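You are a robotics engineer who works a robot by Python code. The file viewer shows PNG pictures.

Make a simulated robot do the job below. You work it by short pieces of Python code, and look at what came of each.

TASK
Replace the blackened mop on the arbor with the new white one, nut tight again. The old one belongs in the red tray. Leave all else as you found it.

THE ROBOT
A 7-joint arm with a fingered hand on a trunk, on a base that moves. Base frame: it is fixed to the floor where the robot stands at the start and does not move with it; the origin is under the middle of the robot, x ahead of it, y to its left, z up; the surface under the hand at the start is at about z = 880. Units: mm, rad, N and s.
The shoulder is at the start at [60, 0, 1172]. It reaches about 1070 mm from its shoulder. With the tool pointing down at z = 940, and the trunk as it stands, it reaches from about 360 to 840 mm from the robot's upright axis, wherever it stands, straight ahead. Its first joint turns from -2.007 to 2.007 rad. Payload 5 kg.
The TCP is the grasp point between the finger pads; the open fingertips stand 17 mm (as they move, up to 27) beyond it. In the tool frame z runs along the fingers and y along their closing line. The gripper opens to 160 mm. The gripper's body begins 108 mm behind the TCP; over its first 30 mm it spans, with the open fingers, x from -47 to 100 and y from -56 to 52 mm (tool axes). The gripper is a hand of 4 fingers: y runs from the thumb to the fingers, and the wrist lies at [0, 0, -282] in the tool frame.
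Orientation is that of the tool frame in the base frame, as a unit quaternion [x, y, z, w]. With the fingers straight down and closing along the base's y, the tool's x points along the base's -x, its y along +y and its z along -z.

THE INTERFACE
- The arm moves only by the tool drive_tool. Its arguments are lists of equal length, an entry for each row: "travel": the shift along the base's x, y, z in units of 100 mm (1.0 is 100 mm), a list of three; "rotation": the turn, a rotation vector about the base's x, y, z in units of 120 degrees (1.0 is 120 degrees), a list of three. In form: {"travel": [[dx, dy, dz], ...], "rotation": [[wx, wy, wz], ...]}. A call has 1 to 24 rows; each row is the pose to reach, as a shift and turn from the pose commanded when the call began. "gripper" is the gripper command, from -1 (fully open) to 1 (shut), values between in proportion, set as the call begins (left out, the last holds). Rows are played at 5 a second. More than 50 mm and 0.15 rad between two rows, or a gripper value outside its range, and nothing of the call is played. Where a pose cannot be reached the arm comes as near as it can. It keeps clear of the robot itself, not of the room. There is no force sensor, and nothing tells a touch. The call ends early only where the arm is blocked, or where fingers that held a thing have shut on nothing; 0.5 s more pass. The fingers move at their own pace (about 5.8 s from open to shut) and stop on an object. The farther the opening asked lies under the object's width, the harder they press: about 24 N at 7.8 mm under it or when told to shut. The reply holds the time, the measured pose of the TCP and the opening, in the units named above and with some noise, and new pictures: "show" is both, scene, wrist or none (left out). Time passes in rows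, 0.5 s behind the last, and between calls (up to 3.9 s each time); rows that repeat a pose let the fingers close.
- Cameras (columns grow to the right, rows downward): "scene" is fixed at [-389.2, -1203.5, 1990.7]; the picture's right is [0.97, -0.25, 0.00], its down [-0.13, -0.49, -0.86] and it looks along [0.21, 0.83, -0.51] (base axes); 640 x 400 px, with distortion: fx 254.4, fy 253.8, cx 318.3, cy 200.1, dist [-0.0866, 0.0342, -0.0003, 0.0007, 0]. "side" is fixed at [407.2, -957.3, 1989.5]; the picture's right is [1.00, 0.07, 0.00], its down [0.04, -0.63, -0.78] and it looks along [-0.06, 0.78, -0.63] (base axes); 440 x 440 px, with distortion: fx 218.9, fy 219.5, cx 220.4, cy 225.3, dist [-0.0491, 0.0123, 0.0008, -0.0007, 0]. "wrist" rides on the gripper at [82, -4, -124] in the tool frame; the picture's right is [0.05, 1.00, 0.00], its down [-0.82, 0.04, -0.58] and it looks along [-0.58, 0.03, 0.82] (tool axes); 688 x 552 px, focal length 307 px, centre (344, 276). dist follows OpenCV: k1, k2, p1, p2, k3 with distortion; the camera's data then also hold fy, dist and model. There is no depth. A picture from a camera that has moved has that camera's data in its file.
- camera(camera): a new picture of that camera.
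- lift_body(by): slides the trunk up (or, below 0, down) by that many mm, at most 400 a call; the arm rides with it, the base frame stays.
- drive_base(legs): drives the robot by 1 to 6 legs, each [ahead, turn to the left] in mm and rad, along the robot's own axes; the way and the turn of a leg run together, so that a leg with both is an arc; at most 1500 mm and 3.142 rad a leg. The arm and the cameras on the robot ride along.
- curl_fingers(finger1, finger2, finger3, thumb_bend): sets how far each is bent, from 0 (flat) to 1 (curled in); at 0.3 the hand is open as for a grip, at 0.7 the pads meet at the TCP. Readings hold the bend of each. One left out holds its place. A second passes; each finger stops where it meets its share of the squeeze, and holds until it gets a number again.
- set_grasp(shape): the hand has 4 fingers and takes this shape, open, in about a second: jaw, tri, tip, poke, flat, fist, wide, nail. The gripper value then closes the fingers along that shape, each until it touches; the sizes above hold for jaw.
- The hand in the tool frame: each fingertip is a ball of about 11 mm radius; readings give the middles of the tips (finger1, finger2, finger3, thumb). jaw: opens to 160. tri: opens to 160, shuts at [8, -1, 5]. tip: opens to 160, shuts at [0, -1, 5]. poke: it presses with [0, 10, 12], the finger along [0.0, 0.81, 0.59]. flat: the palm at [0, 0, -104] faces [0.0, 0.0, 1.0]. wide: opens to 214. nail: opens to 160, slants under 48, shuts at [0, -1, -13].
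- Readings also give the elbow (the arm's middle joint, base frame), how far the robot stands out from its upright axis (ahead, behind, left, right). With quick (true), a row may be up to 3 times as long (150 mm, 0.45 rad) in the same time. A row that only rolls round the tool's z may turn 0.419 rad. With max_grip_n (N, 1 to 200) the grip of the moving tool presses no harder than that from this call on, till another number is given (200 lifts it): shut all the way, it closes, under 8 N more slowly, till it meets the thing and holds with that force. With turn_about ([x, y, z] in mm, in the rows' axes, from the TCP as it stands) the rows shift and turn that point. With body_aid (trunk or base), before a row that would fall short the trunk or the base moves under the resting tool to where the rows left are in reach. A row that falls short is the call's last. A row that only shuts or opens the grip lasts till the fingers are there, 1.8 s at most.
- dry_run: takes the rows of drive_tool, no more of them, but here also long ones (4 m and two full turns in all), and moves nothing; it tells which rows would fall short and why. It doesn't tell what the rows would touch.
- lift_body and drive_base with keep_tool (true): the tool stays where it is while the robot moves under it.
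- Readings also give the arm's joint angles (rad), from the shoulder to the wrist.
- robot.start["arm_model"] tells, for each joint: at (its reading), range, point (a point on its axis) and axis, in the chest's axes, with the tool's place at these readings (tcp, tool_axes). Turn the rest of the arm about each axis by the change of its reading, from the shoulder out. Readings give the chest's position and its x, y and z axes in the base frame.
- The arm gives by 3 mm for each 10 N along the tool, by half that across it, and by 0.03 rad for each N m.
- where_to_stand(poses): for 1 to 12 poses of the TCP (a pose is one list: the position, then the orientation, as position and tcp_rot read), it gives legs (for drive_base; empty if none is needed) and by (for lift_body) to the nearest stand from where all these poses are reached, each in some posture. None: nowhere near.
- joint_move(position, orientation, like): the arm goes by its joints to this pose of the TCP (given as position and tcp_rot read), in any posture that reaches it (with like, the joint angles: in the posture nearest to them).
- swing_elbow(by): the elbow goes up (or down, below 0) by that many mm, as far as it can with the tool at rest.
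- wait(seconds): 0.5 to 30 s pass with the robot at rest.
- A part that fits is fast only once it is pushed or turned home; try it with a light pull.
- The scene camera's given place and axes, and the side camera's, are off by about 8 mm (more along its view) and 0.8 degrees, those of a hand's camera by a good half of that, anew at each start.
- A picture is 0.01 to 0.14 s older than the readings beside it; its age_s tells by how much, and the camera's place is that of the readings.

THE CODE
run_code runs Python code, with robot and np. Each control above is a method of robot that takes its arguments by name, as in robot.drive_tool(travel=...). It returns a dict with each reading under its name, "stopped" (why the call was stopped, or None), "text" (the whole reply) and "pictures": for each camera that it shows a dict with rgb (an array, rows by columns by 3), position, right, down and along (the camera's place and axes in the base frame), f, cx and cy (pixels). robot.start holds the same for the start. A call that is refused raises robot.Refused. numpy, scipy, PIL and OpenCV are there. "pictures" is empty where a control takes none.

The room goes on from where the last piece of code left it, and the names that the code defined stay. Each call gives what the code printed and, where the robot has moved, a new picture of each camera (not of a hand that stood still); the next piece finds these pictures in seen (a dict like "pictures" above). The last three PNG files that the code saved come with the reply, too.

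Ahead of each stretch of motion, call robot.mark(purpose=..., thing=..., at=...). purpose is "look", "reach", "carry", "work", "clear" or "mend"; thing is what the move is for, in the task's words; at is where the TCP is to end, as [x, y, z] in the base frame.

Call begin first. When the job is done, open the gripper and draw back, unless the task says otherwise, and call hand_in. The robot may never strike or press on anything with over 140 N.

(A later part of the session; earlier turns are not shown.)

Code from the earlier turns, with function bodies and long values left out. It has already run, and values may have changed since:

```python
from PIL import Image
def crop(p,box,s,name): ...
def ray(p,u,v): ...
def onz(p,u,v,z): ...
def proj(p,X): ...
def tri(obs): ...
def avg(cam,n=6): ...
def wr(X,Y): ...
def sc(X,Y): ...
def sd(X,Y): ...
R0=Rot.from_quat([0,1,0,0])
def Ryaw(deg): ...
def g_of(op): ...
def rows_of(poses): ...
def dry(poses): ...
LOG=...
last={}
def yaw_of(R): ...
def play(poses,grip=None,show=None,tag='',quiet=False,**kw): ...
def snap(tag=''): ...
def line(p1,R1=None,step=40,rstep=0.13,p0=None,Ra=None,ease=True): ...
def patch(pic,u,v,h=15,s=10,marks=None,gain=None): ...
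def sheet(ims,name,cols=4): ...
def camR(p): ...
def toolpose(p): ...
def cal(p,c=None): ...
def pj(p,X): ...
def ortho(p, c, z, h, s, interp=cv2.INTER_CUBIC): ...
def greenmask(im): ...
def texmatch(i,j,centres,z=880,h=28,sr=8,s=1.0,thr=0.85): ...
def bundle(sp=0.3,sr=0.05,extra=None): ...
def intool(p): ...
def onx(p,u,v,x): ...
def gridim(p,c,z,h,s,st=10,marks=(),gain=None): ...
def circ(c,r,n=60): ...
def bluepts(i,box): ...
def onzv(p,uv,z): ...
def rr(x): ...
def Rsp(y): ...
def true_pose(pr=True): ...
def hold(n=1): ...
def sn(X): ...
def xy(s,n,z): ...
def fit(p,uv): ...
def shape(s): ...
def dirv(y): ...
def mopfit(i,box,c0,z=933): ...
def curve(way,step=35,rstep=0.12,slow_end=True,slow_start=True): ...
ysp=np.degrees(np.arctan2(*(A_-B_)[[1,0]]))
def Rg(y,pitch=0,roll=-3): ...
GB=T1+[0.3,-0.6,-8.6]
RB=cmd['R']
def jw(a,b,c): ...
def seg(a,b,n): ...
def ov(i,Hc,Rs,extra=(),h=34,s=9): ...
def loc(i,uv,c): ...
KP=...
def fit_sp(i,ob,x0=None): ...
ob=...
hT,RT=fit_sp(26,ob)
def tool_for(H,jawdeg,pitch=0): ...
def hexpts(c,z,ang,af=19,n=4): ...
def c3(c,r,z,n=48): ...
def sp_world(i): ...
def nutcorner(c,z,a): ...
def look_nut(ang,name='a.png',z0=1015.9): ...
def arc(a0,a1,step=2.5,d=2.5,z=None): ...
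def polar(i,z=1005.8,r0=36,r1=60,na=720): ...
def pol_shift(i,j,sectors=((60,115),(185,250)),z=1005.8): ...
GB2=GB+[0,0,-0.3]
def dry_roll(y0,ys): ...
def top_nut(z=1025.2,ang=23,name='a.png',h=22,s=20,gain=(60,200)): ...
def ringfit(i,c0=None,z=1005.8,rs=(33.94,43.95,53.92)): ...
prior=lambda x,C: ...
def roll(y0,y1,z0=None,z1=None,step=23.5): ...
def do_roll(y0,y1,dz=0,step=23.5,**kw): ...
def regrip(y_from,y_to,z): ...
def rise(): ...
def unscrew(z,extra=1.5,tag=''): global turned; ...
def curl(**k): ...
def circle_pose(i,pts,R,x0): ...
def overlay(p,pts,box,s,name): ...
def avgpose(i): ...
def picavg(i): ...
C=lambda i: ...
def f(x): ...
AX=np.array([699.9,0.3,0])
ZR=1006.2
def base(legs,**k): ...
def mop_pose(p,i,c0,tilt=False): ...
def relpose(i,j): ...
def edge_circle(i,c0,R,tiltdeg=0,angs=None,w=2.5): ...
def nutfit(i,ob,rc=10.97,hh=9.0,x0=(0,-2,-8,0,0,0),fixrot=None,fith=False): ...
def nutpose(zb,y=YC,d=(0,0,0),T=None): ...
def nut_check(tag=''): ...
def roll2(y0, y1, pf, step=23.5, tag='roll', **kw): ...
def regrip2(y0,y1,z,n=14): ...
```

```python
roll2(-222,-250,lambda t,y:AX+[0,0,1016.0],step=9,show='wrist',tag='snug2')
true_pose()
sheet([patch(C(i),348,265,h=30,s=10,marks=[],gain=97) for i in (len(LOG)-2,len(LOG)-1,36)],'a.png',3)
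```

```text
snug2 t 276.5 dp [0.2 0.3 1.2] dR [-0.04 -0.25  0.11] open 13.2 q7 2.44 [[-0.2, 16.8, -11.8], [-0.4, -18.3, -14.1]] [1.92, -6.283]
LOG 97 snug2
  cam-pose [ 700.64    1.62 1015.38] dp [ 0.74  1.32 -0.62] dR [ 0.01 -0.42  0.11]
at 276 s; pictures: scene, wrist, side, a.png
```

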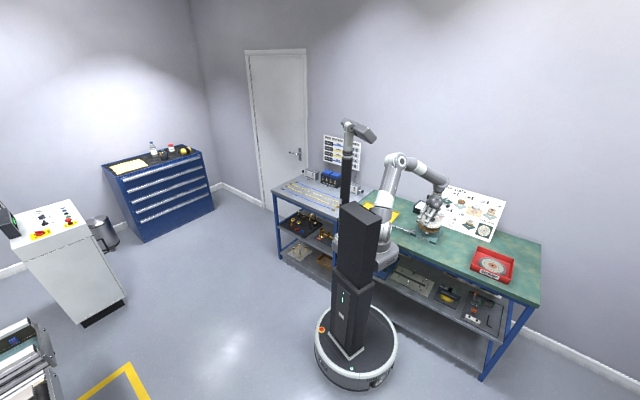

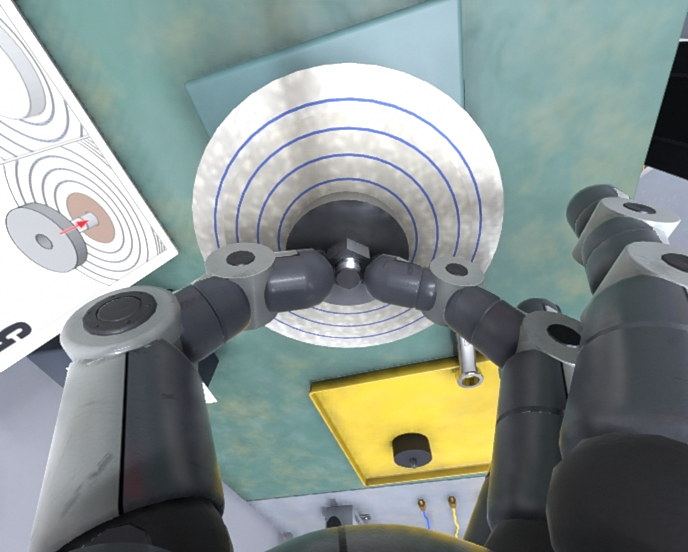

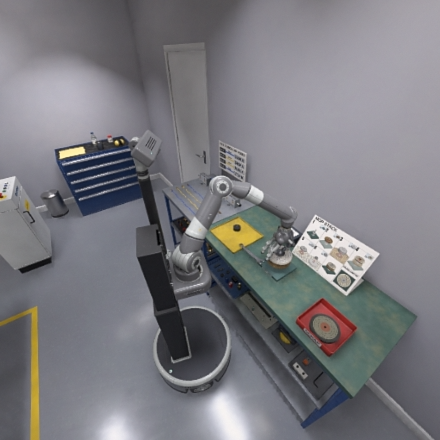

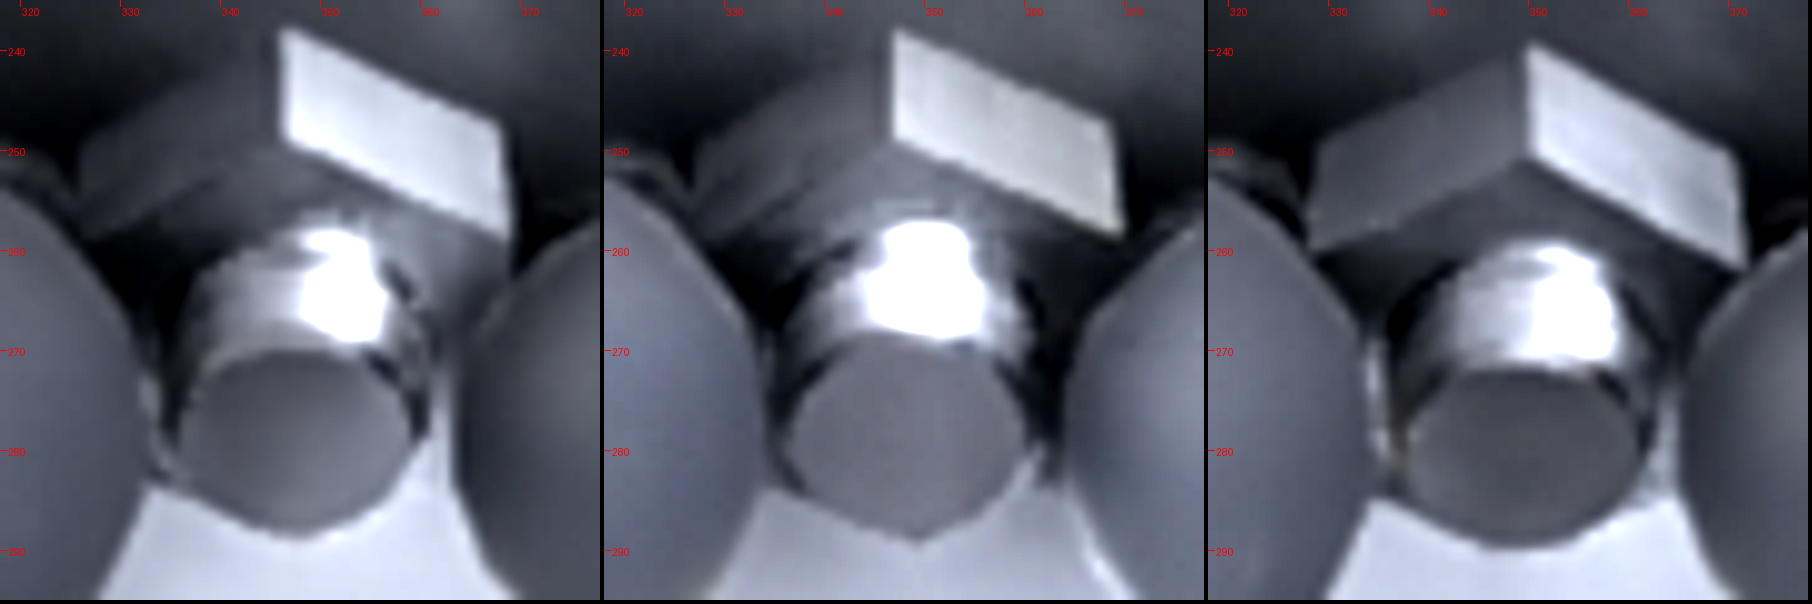

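```python
roll2(-250,-285,lambda t,y:AX+[0,0,1015.9],step=9,show='wrist',tag='snug3')
true_pose()
sheet([patch(C(i),348,265,h=30,s=10,marks=[],gain=97) for i in (len(LOG)-2,len(LOG)-1,36)],'a.png',3)
```

```text
snug3 t 277.9 dp [ 1.4 -1.5  2.6] dR [-0.27 -0.21 -0.11] open 13.6 q7 2.855 [[-0.5, 18.1, -12.2], [-0.4, -19.7, -13.7]] [1.222, -6.283]
LOG 98 snug3
  cam-pose [ 699.95   -0.31 1016.96] dp [ 0.05 -0.61  1.06] dR [-0.36 -0.2  -0.  ]
at 278 s; pictures: scene, wrist, side, a.png
```

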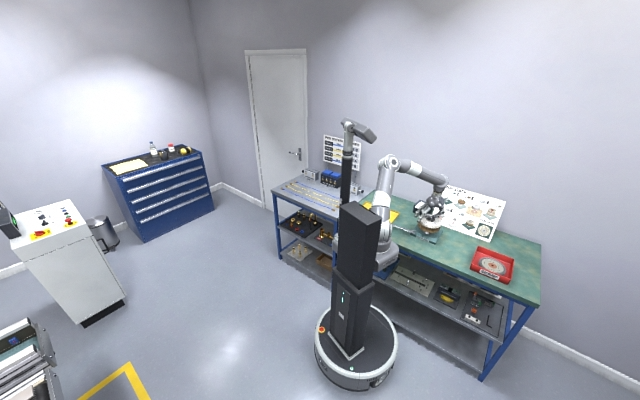

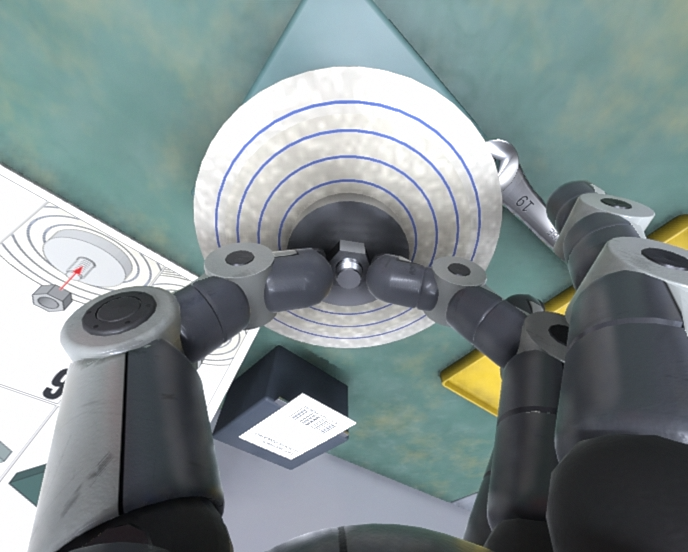

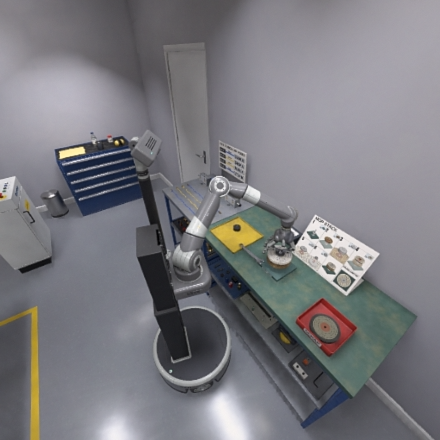

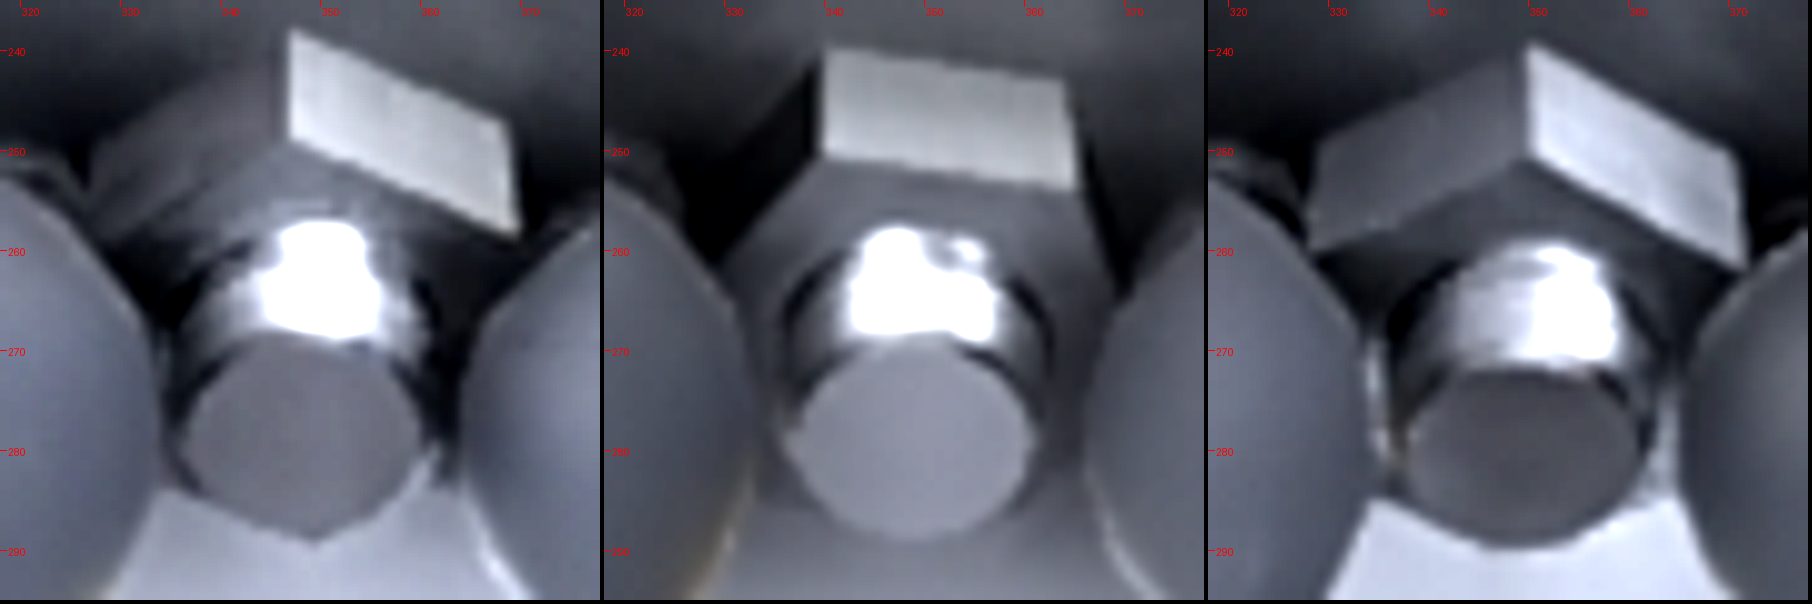

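```python
robot.mark(purpose='clear',thing='nut',at=[695,3,1066])
play(hold(),grip=g_of(36),quiet=True)
play(curve([(AX+[0,0,1040],Ryaw(-275)),([695,3,1066],Ryaw(-250))],step=20,rstep=0.135),show='wrist',tag='nut snug')
shape('jaw')
print(GB,RB.as_euler('ZYX',degrees=True),GB2,ysp)
top_nut(1025.2,37)
i=len(LOG)-1;m=mop_pose(C(i),i,AX+[0,0,ZR])
```

```text
nut snug t 281.3 pos [695.9, 1.8, 1065.8] dp [ 0.9 -1.2 -0.2] dR [-0.16 -0.03 -0.21] open 36.0 q [-0.784, 0.677, -1.065, 1.651, 0.222, 1.415, 2.332]
LOG 99 nut snug
jaw [695.9, 1.9, 1065.5] 159.5 [[29.9, 91.5, 5.6], [-0.6, 85.9, 8.8], [-28.7, 93.9, 4.9], [0.3, -90.2, 4.2]] None
[511.19 110.71 906.4 ] [129.44   1.5  177.  ] [511.19 110.71 906.1 ] -50.56141571678252
mop [ 699.95    0.14 1005.97] [] 3596 0.064
at 282 s; pictures: scene, wrist, side, a.png
```

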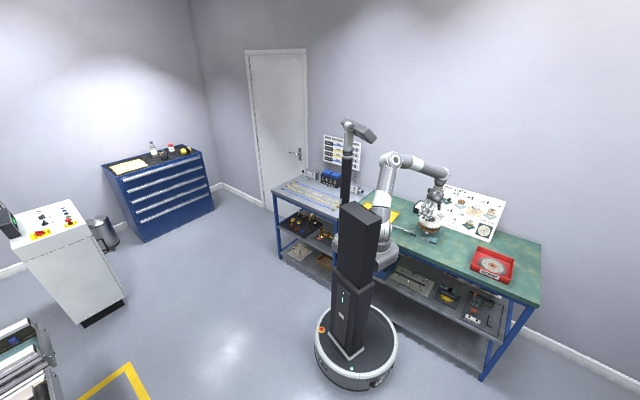

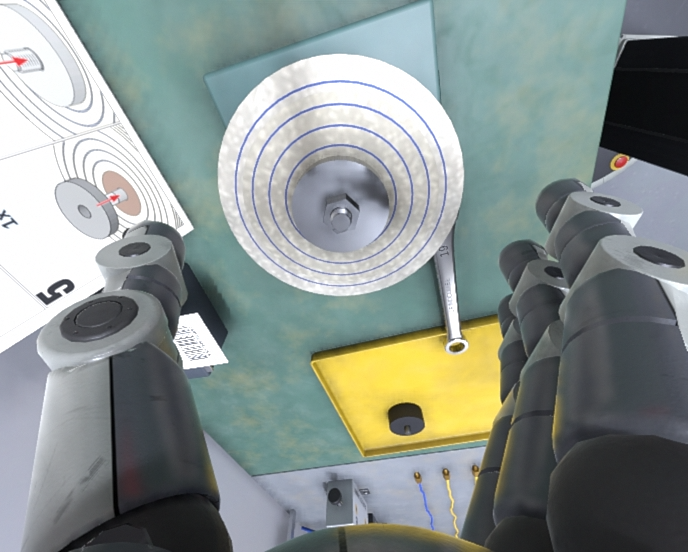

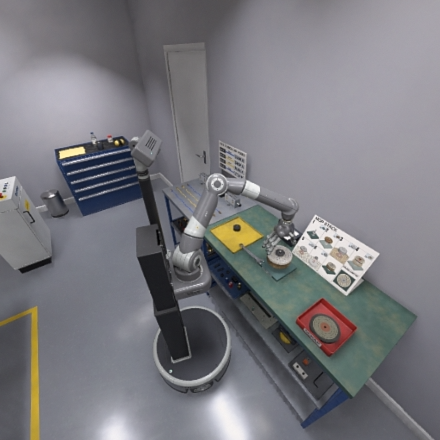

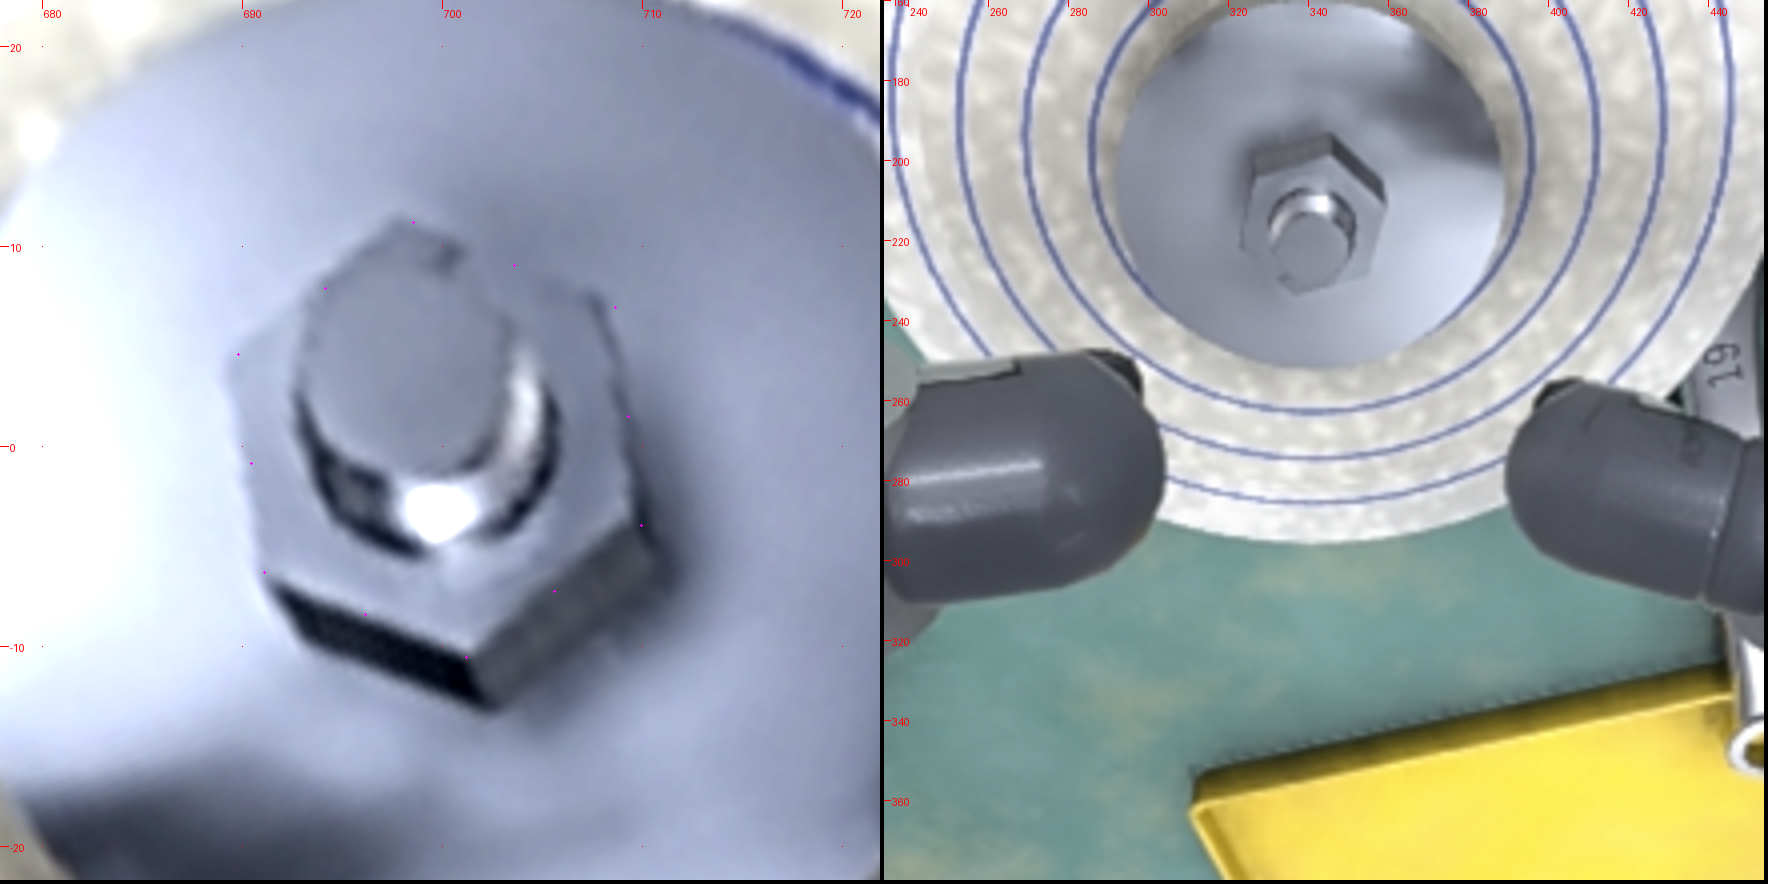

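```python
robot.mark(purpose='reach',thing='spanner',at=GB.tolist())
P=curve([([605,55,1066],Ryaw(-185)),([528,101,1048],Ryaw(-122)),([512,110,990],Ryaw(-78)),(GB+[0,0,24],RB)],step=35,rstep=0.145)
print(len(P))
play(P,grip=g_of(36),show='wrist',tag='over spanner')
print(ob,KP)
sheet([Image.fromarray(LOG[i]['pic']['rgb']) for i in (24,25,33,len(LOG)-1)],'a.png',2)
for i in (24,25,26,32,33): print(i,LOG[i]['tag'],LOG[i]['cp'],avgpose(i)[0])
```

```text
27
over spanner t 288.6 pos [511.6, 111.3, 930.2] dp [ 0.4  0.6 -0.2] dR [ 0.35  0.22 -0.29] open 36.1 q [-0.672, 0.433, -0.276, 2.107, -0.003, 0.661, -0.199]
LOG 100 over spanner
{'tA': (336.2, 428.7), 'sA': (329.2, 414.7), 'sB': (355.8, 409), 'tB': (362, 424.2), 'hL': (313.3, 415), 'hR': (373.6, 411), 'nine': (344.4, 380.5), 'v0': (356.6, 52.5), 'v1': (338.8, 58.3), 'v2': (326.5, 73.5), 'v3': (322.6, 92.8), 'v4': (326, 112.5), 'v5': (337.5, 126), 'v6': (353.7, 131.3), 'v7': (370, 126.3), 'v8': (382.5, 112.8), 'v9': (388.3, 94), 'v10': (385.8, 74.5), 'v11': (374, 58.7)} {'tA': array([17.8 , -5.27,  4.5 ]), 'sA': array([ -2.33, -10.46,   4.5 ]), 'sB': array([-7.61,  8.78,  4.5 ]), 'tB': array([12.08, 14.14,  4.5 ]), 'hL': array([ -0.74, -21.51,   3.8 ]), 'hR': array([-3.67, 21.5 ,  3.8 ]), 'rL': array([-201.66,  -15.79,    4.8 ]), 'rR': array([-204.31,   15.71,    4.8 ]), 'rT': array([-217.32,   -0.95,    4.8 ]), 'rB': array([-185.57,    1.18,    4.8 ]), 'nine': array([-40.92,  -0.45,   3.7 ]), 'v0': array([-212.4,    0. ,    5.5]), 'v1': array([-210.93,   -5.48,    5.5 ]), 'v2': array([-206.92,   -9.48,    5.5 ]), 'v3': array([-201.45,  -10.95,    5.5 ]), 'v4': array([-195.97,   -9.48,    5.5 ]), 'v5': array([-191.97,   -5.48,    5.5 ]), 'v6': array([-190.5,   -0. ,    5.5]), 'v7': array([-191.97,    5.47,    5.5 ]), 'v8':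 array([-195.97,    9.48,    5.5 ]), 'v9': array([-201.45,   10.95,    5.5 ]), 'v10': array([-206.92,    9.48,    5.5 ]), 'v11': array([-210.93,    5.47,    5.5 ])}
24 jaw near [510.89 111.31 915.  ] [510.51 111.98 914.75]
25 jaw shut [511.19 110.71 906.4 ] [511.52 111.22 905.51]
26 jaw lift [511.19 110.71 920.4 ] [512.22 111.28 920.57]
32 parked [511.19 110.71 906.1 ] [512.72 110.11 906.04]
33 let go [511.19 110.71 906.1 ] [511.34 110.1  905.95]
at 289 s; pictures: scene, wrist, side, a.png
```

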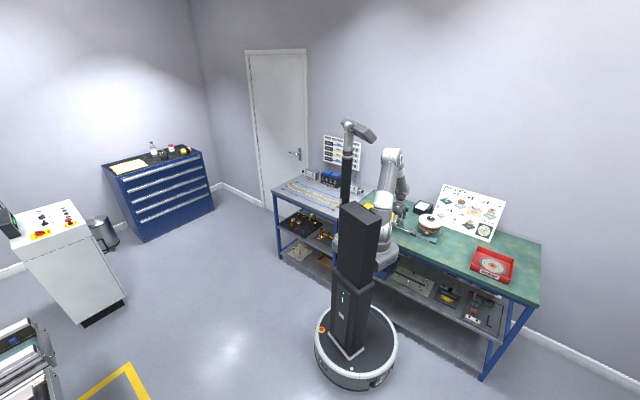

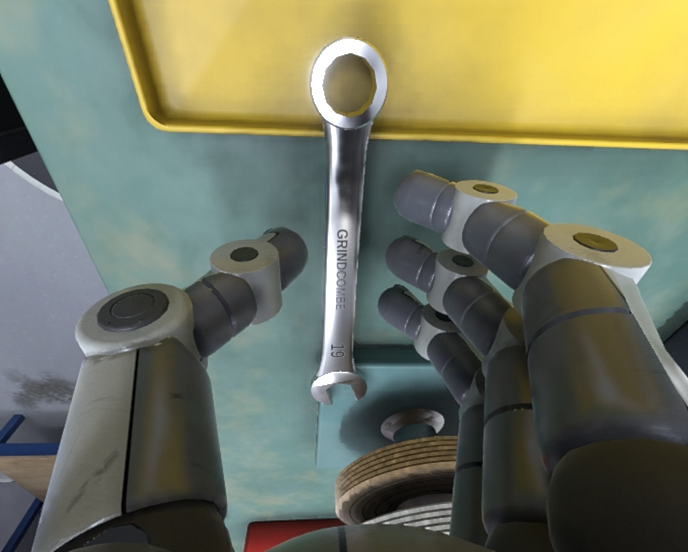

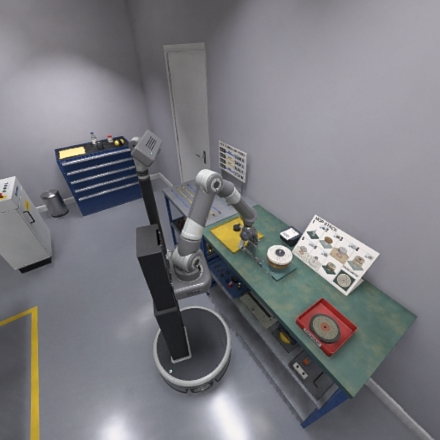

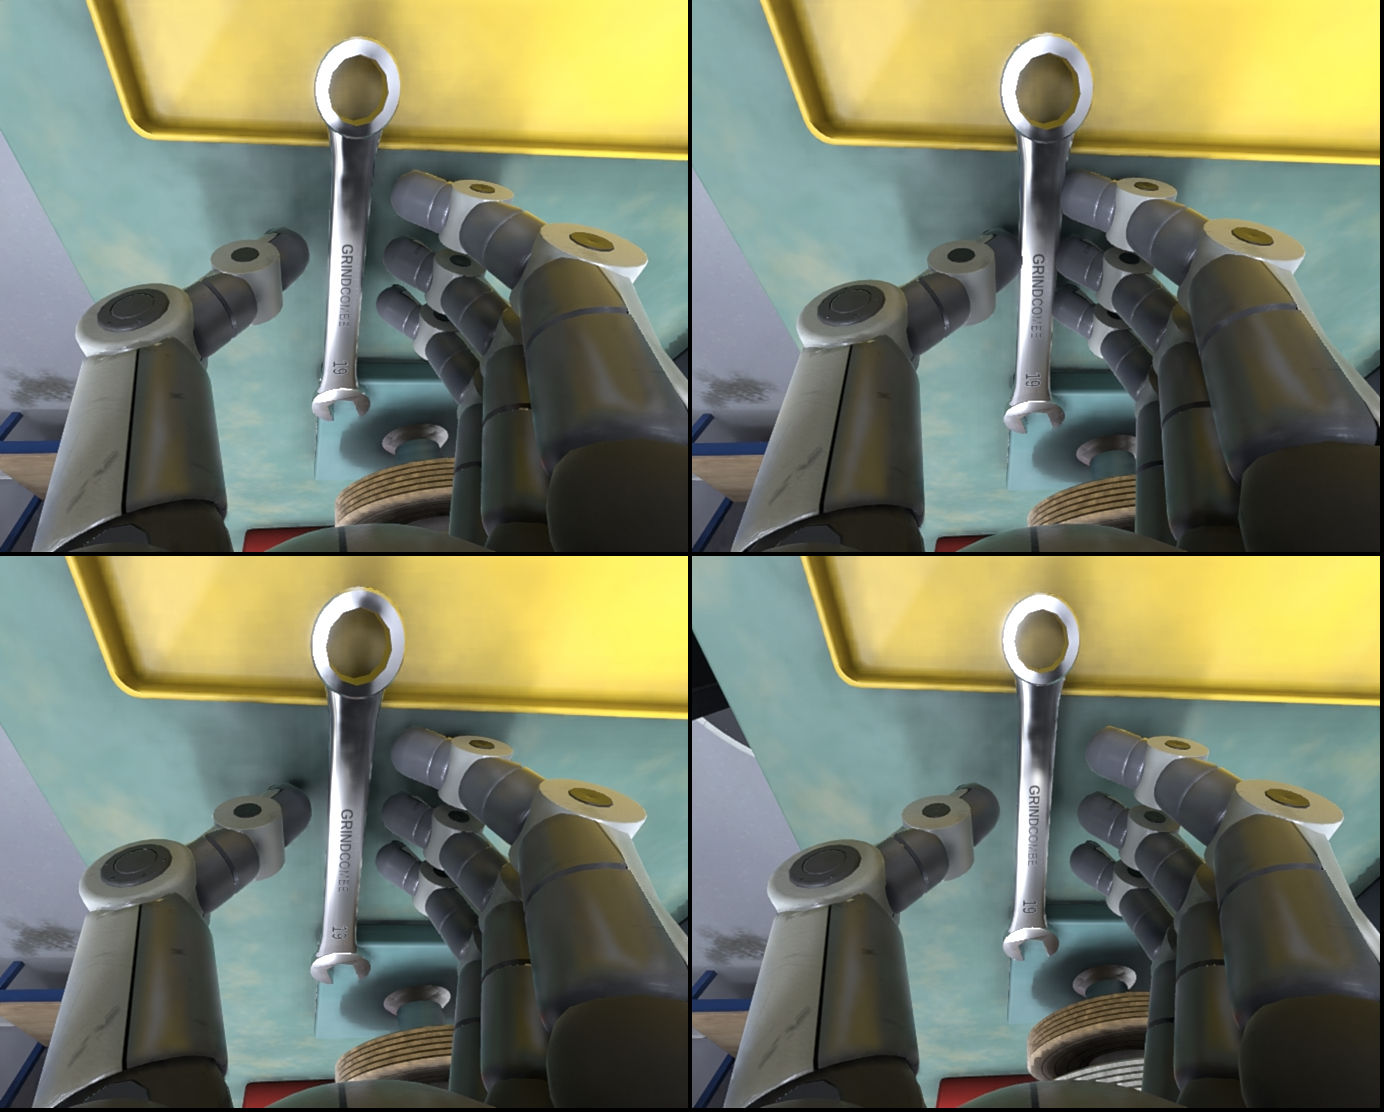

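```python
c=np.array([530,88,0.])
sheet([gridim(C(i),c,906.5,110,2.9,st=20,marks=[GB]) for i in (24,33,100)],'a.png',3)
for i,rg,nn in ((24,(358.5,90),(340,368)),(33,(358.5,90),(339.5,378.5)),(100,(349.3,84.5),(337.3,351))):
    print(i,onz(C(i),*rg,907),onz(C(i),*nn,908))
```

```text
24 [468.18 164.43 907.  ] [569.42  42.51 908.  ]
33 [467.57 162.74 907.  ] [570.98  38.94 908.  ]
100 [467.58 162.2  907.  ] [569.28  39.91 908.  ]
at 289 s; pictures: a.png
```

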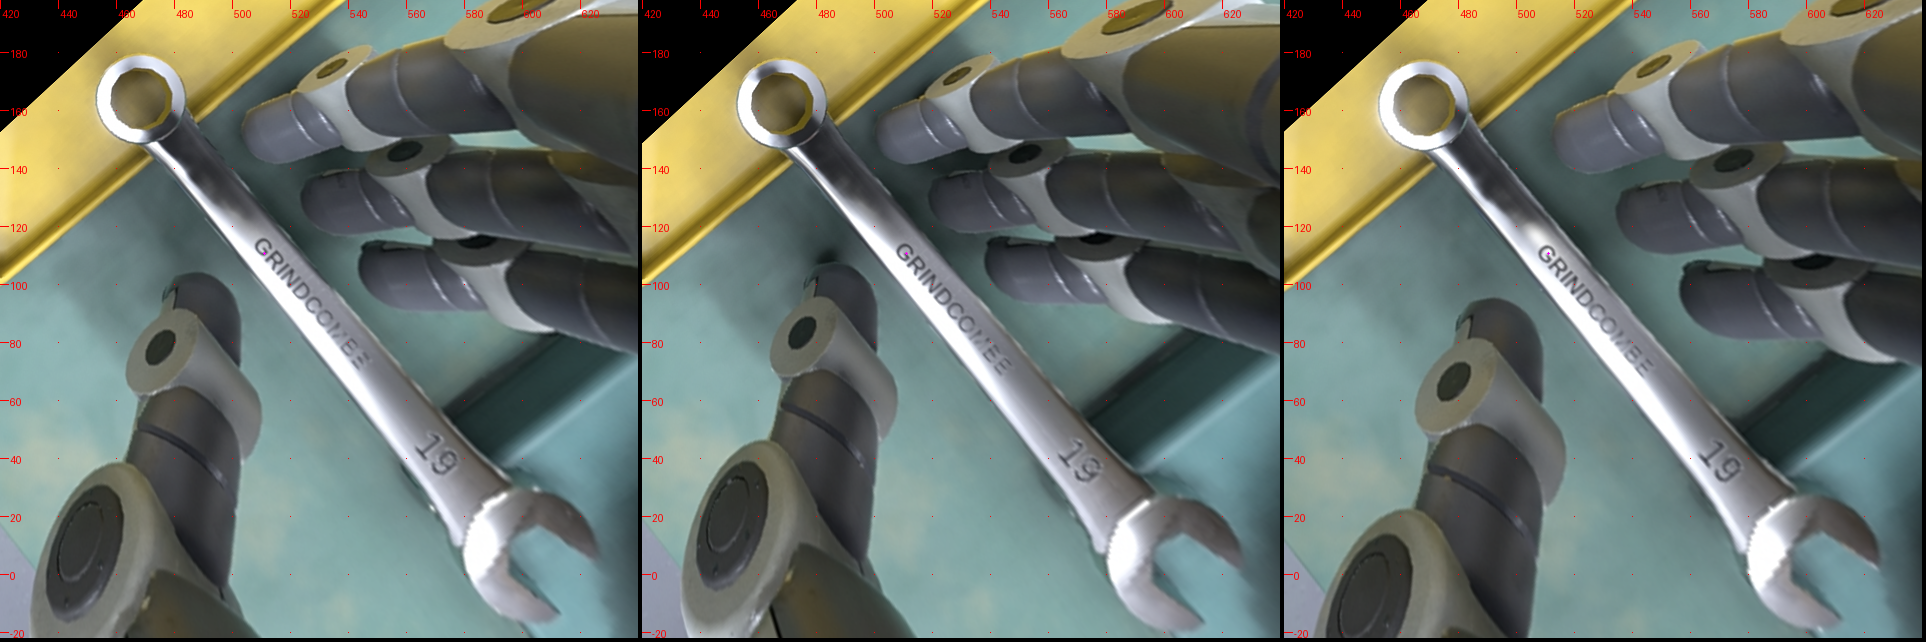

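```python
G3=GB+[-.4,-1.4,0]
robot.mark(purpose='reach',thing='spanner',at=G3.tolist())
play(line(G3,RB,step=10),tag='down')
play(hold(),grip=1,max_grip_n=200,show='wrist',tag='jaw shut')
if 10<last['opening']<20:
    robot.mark(purpose='carry',thing='spanner',at=(G3+[0,0,14]).tolist())
    play(line(G3+[0,0,14],step=7),show='wrist',tag='jaw lift')
print(last['fingertips'],LOG[26]['tips'])
sheet([Image.fromarray(LOG[i]['pic']['rgb']) for i in (26,len(LOG)-1)],'a.png',2)
```

```text
down t 289.9 pos [510.5, 109.5, 907.8] dp [-0.3  0.2  1.4] dR [ 0.25  0.27 -0.19] open 36.1 q [-0.654, 0.48, -0.257, 2.115, 0.03, 0.602, -0.199]
jaw shut t 291.6 pos [510.5, 109.5, 907.6] dp [-0.3  0.2  1.2] dR [ 0.25  0.27 -0.19] open 14.5 q [-0.654, 0.48, -0.258, 2.115, 0.03, 0.6, -0.197]
LOG 101 jaw shut
jaw lift t 292.6 pos [509.7, 108.8, 920.3] dp [-1.1 -0.5 -0.1] dR [ 0.3   0.37 -0.19] open 14.9 q [-0.661, 0.449, -0.265, 2.117, 0.01, 0.637, -0.201]
LOG 102 jaw lift
[[30.1, 16.1, 5.5], [-0.2, 16.8, 5.5], [-30.2, 18.4, 6.3], [-0.1, -19.5, 4.3]] [[29.8, 16.4, 5.4], [-0.2, 17.0, 6.2], [-30.2, 18.1, 5.8], [-0.3, -19.7, 3.4]]
at 293 s; pictures: scene, wrist, side, a.png
```

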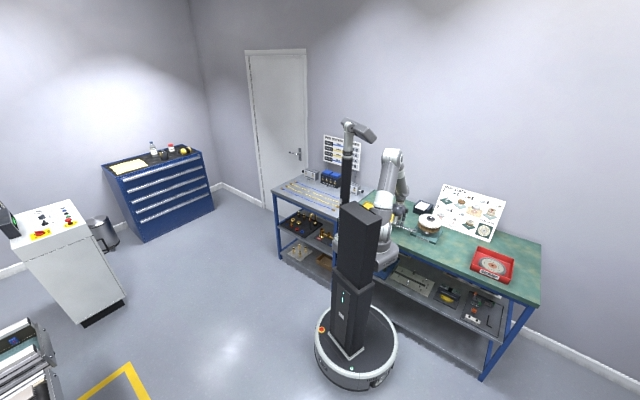

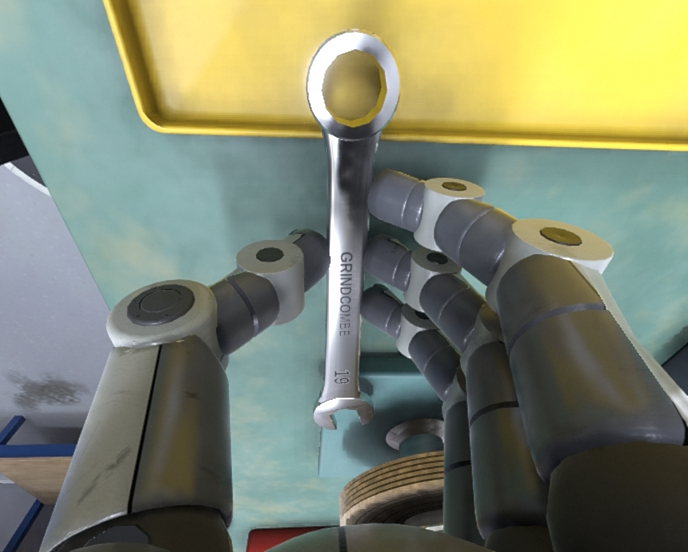

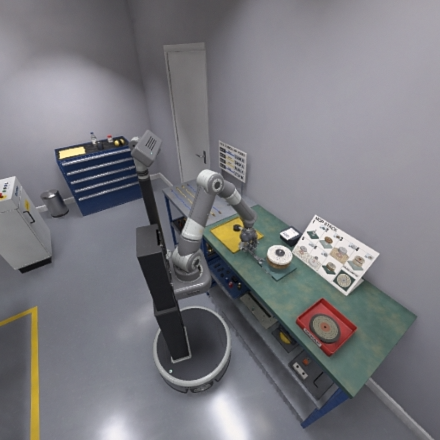

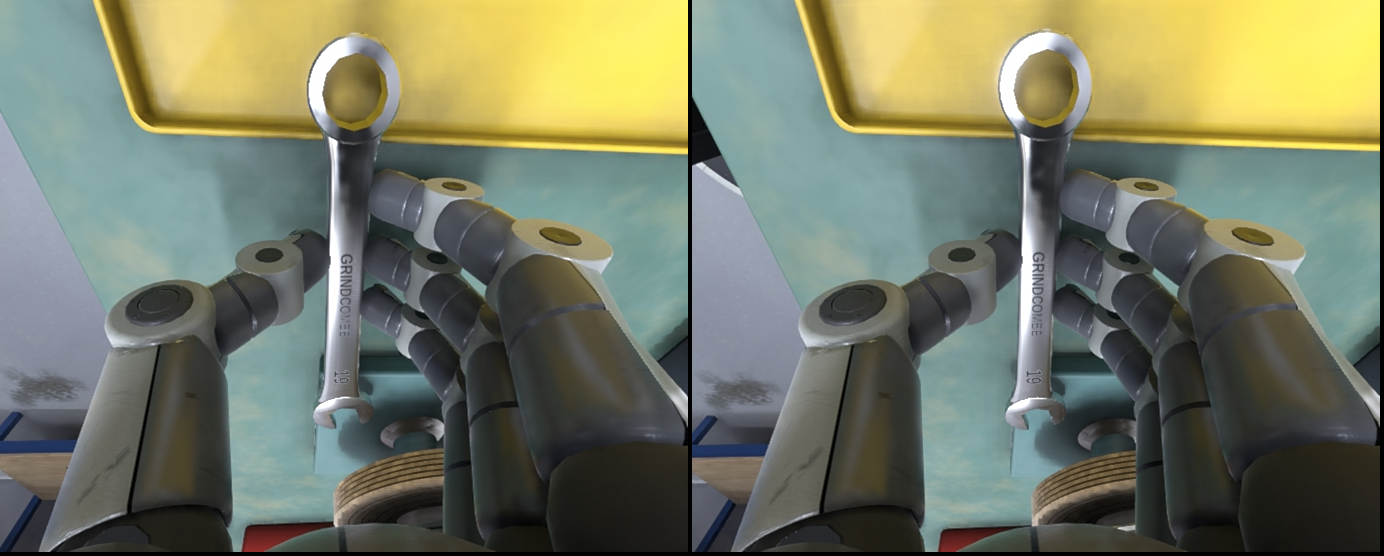

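```python
import cv2
print('old',hT,(R0*RT).as_euler('ZYX',degrees=True))
def shift(i,j,box):
    g=lambda k:cv2.GaussianBlur(cv2.cvtColor(LOG[k]['pic']['rgb'],cv2.COLOR_RGB2GRAY).astype(np.float32),(0,0),.6)
    u0,v0,u1,v1=box;m=14;S=8
    A=cv2.resize(g(i)[v0:v1,u0:u1],None,fx=S,fy=S,interpolation=cv2.INTER_CUBIC);B=cv2.resize(g(j)[v0-m:v1+m,u0-m:u1+m],None,fx=S,fy=S,interpolation=cv2.INTER_CUBIC)
    r=cv2.matchTemplate(B,A,cv2.TM_CCOEFF_NORMED);_,s,_,l=cv2.minMaxLoc(r);return np.array(l)/S-m,s
sr=shift(26,102,(304,28,404,132));sh=shift(26,102,(316,395,372,420));s9=shift(26,102,(332,366,354,390));print(sr,sh,s9)
ob2={k:np.array(v)+(sr[0] if k[0]=='v' else s9[0] if k=='nine' else sh[0]) for k,v in ob.items()}
hT_old,RT_old=hT,RT
hT,RT=fit_sp(26,ob)
for i in (27,28,29,30,31):
    Hh,Rs=sp_world(i);tp,tR=avgpose(i);print(i,Hh-AX,tp+tR.apply(hT)-AX,Rs.as_euler('ZYX',degrees=True)+[15,0,0],'cmd',LOG[i]['cp']+LOG[i]['cR'].apply(hT)-AX)
hT,RT=fit_sp(102,ob2)
sheet([patch(LOG[26]['pic'],344,405,h=40,s=11,marks=[v for v in ob.values()]),patch(LOG[102]['pic'],344,405,h=40,s=11,marks=[v for v in ob2.values()])],'a.png',2)
```

```text
old [-131.35    2.77    3.77] [ 1.76  1.56 -2.87]
(array([-0.62, -3.62]), 0.9492008686065674) (array([0.62, 0.5 ]), 0.981484055519104) (array([0.25, 0.  ]), 0.9681061506271362)
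spanner in tool [-133.98    5.12    5.94    1.83    1.51   -2.91] max err 0.96 sd [0.04 0.09 0.1  0.02 0.08 0.57]
27 [ -33.73   15.45 1021.72] [ -32.52   15.13 1022.86] [-24.02   0.17  -0.12] cmd [ -33.5    15.38 1023.03]
28 [ -16.71    8.07 1018.32] [ -16.94    7.33 1018.89] [-23.98   0.05   0.03] cmd [ -17.56    7.65 1019.63]
29 [  -0.28    1.43 1020.38] [  -0.73    0.82 1020.14] [-24.01   0.11  -0.03] cmd [   2.1    -1.54 1020.23]
30 [  -0.37    0.13 1017.99] [  -0.76    0.12 1018.79] [-10.02   0.16   0.06] cmd [  -0.06    0.02 1019.63]
31 [  -1.5    -0.1  1020.12] [  -0.98   -0.83 1020.64] [26.42 -0.21  0.06] cmd [  -1.54    0.14 1020.03]
spanner in tool [-133.12    5.49    5.09    2.      0.97   -2.63] max err 0.94 sd [0.04 0.09 0.1  0.02 0.08 0.58]
at 293 s; pictures: a.png
```

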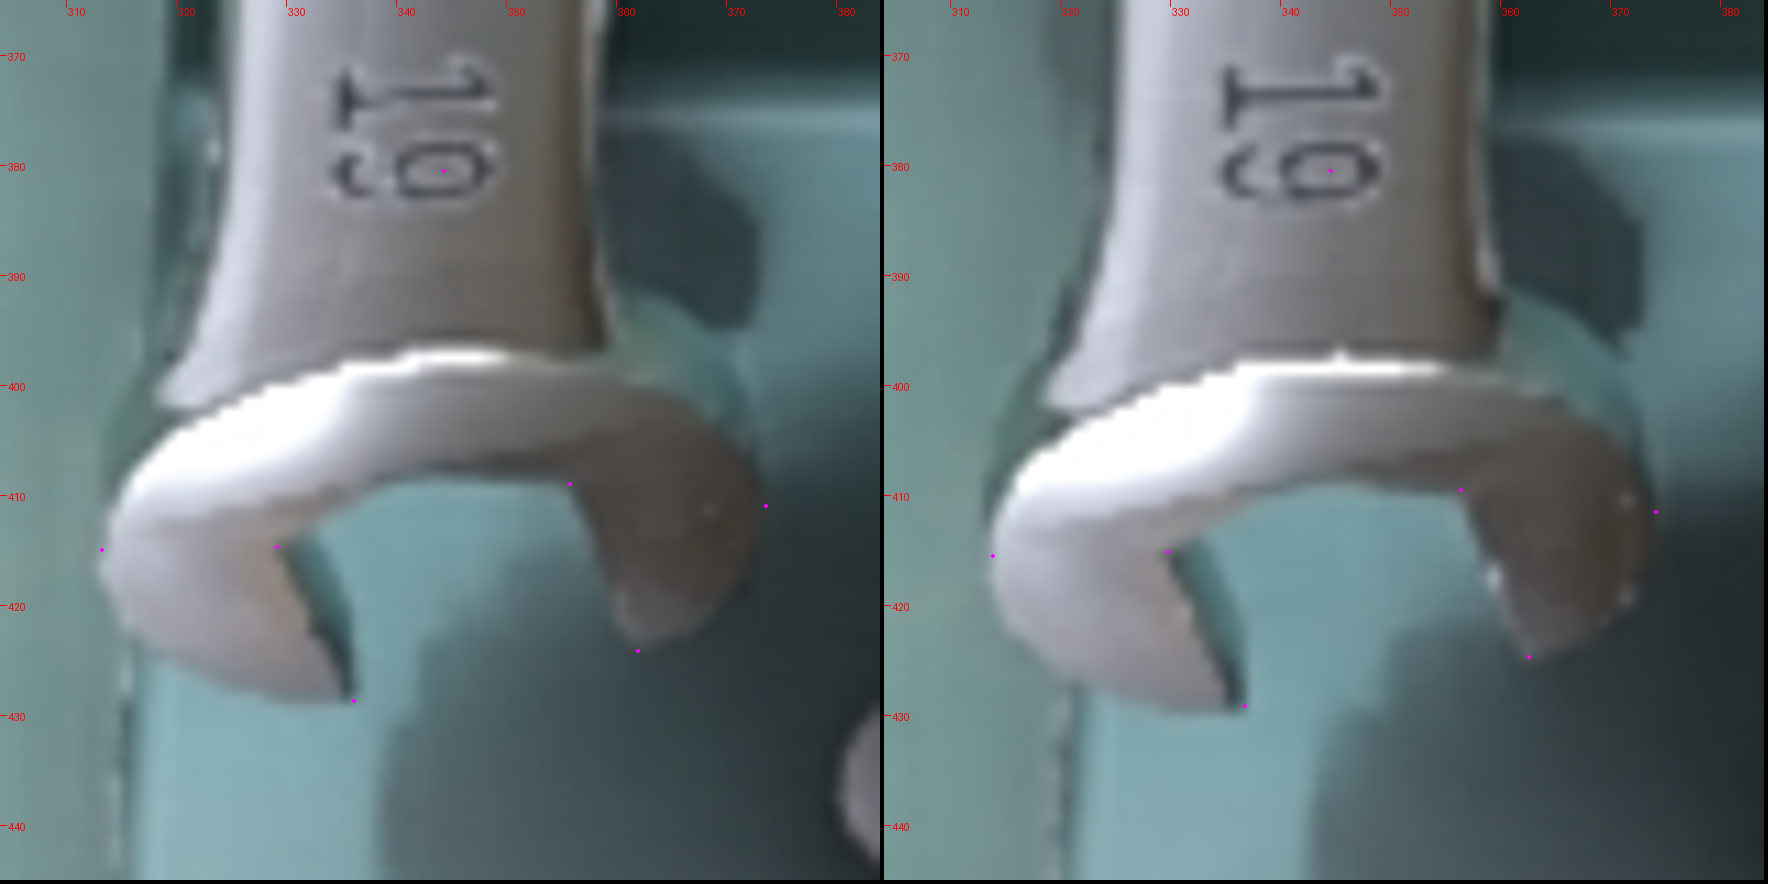

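```python
ZH=1020.8;JA=39
pe,Re=tool_for(AX-38*dirv(JA)+[0,0,1023],JA)
p2,R2=tool_for(AX-75*dirv(20)+[0,0,1032],10)
P=curve([(xy(303,6,945),None),(xy(308,0,1005),Rg(-44,-1.5)),(p2,R2),(pe,Re)],step=30,rstep=0.12)
for p,R in P:
    H=p+R.apply(hT);print(p.round(),H.round(),np.linalg.norm((H-AX)[:2]).round(),(R*R0.inv()).as_euler('ZYX',degrees=True).round(1))
dry(P)
dry([(pe,Re)]+[tool_for(AX+[0,0,ZH],a) for a in (39,20,0,-20,-40)])
```

```text
[507. 112. 930.] [596.  13. 928.] 105.0 [-50.6  -1.5   3. ]
[502. 114. 949.] [592.  16. 947.] 109.0 [-50.2  -1.5   3. ]
[501. 112. 982.] [596.  18. 981.] 105.0 [-47.1  -1.5   3. ]
[ 501.  107. 1005.] [ 601.   19. 1004.] 101.0 [-43.9  -1.5   3. ]
[ 500.   95. 1014.] [ 609.   19. 1013.] 93.0 [-37.3  -1.4   2.9]
[ 499.   74. 1022.] [ 616.   11. 1020.] 84.0 [-30.7  -1.3   2.8]
[ 498.   49. 1028.] [ 622.   -1. 1026.] 78.0 [-24.1  -1.2   2.8]
[ 497.   21. 1032.] [ 626.  -13. 1030.] 75.0 [-17.5  -1.1   2.7]
[ 497.   -3. 1034.] [ 628.  -23. 1032.] 75.0 [-11.   -0.9   2.7]
[ 497.  -22. 1035.] [ 630.  -26. 1032.] 74.0 [-4.4 -0.9  2.7]
[ 504.  -38. 1034.] [ 637.  -27. 1031.] 69.0 [ 2.2 -0.9  2.7]
[ 516.  -53. 1033.] [ 647.  -27. 1030.] 60.0 [ 8.8 -0.9  2.7]
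[ 532.  -67. 1030.] [ 659.  -26. 1027.] 49.0 [15.4 -0.9  2.7]
[ 544.  -75. 1027.] [ 667.  -24. 1024.] 41.0 [20.  -0.9  2.7]
[ 549.  -79. 1026.] [ 670.  -24. 1023.] 38.0 [22.  -0.9  2.7]
every row is in reach
fingertips at the last pose, as now bent (base frame): [[516.0, -75.0, 1020.0], [543.0, -63.0, 1021.0], [570.0, -51.0, 1021.0], [557.0, -98.0, 1021.0]]
every row is in reach
fingertips at the last pose, as now bent (base frame): [[620.0, 142.0, 1018.0], [638.0, 118.0, 1018.0], [655.0, 93.0, 1019.0], [606.0, 98.0, 1019.0]]
at 293 s; pictures: scene, wrist, side
```

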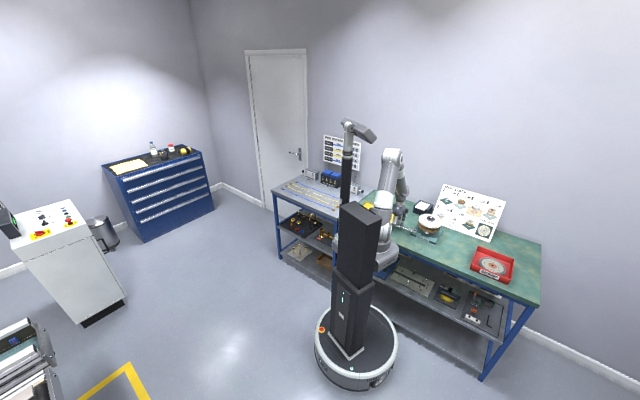

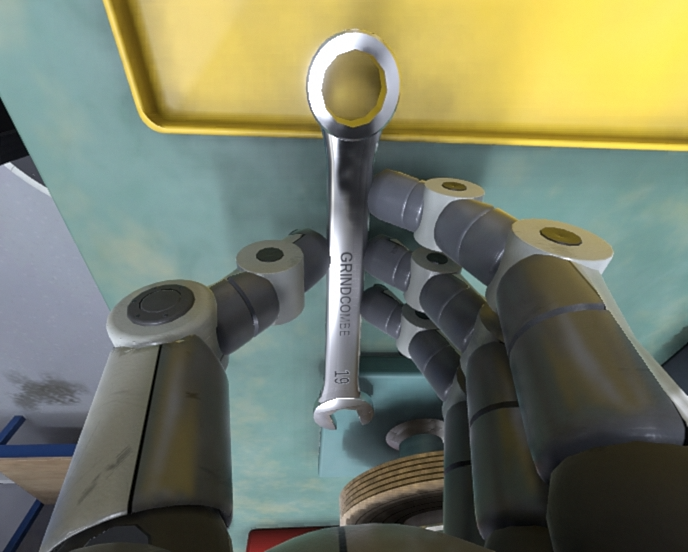

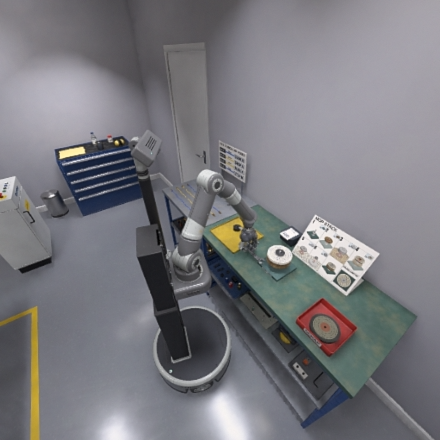

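```python
P=curve([(xy(300,6,945),None),(xy(303,0,1018),Rg(-45,-1.5)),(p2,R2),(pe,Re)],step=30,rstep=0.12)
print([(round((p+R.apply(hT))[2]),round(np.linalg.norm((p+R.apply(hT)-AX)[:2]))) for p,R in P])
robot.mark(purpose='carry',thing='spanner',at=pe.tolist())
play(P,show='wrist',tag='pre-engage')
look_nut(39);i=len(LOG)-1;m=mop_pose(C(i),i,AX+[0,0,ZR]);print(shift(102,i,(316,395,372,412)),shift(102,i,(332,366,354,390)))
```

```text
[(928, 106), (945, 112), (978, 110), (1009, 108), (1019, 102), (1024, 94), (1027, 85), (1030, 78), (1031, 75), (1032, 75), (1032, 74), (1031, 68), (1029, 59), (1027, 48), (1024, 41), (1023, 38)]
pre-engage t 296.4 pos [549.1, -78.8, 1024.9] dp [ 0.1 -0.1 -0.9] dR [-0.32  0.3  -0.29] open 14.9 q [-0.326, 0.119, -0.38, 2.232, -0.124, 0.929, -1.962]
LOG 103 pre-engage
jaw centre - axis [ -28.24  -25.71 1023.04] jaw dir [38.78  0.21 -0.36]
mop [ 700.91    0.66 1005.72] [] 50 0.041
(array([-14.,  14.]), 0.5984447002410889) (array([-14.  ,  -5.38]), 0.6916480660438538)
at 296 s; pictures: scene, wrist, side, a.png
```

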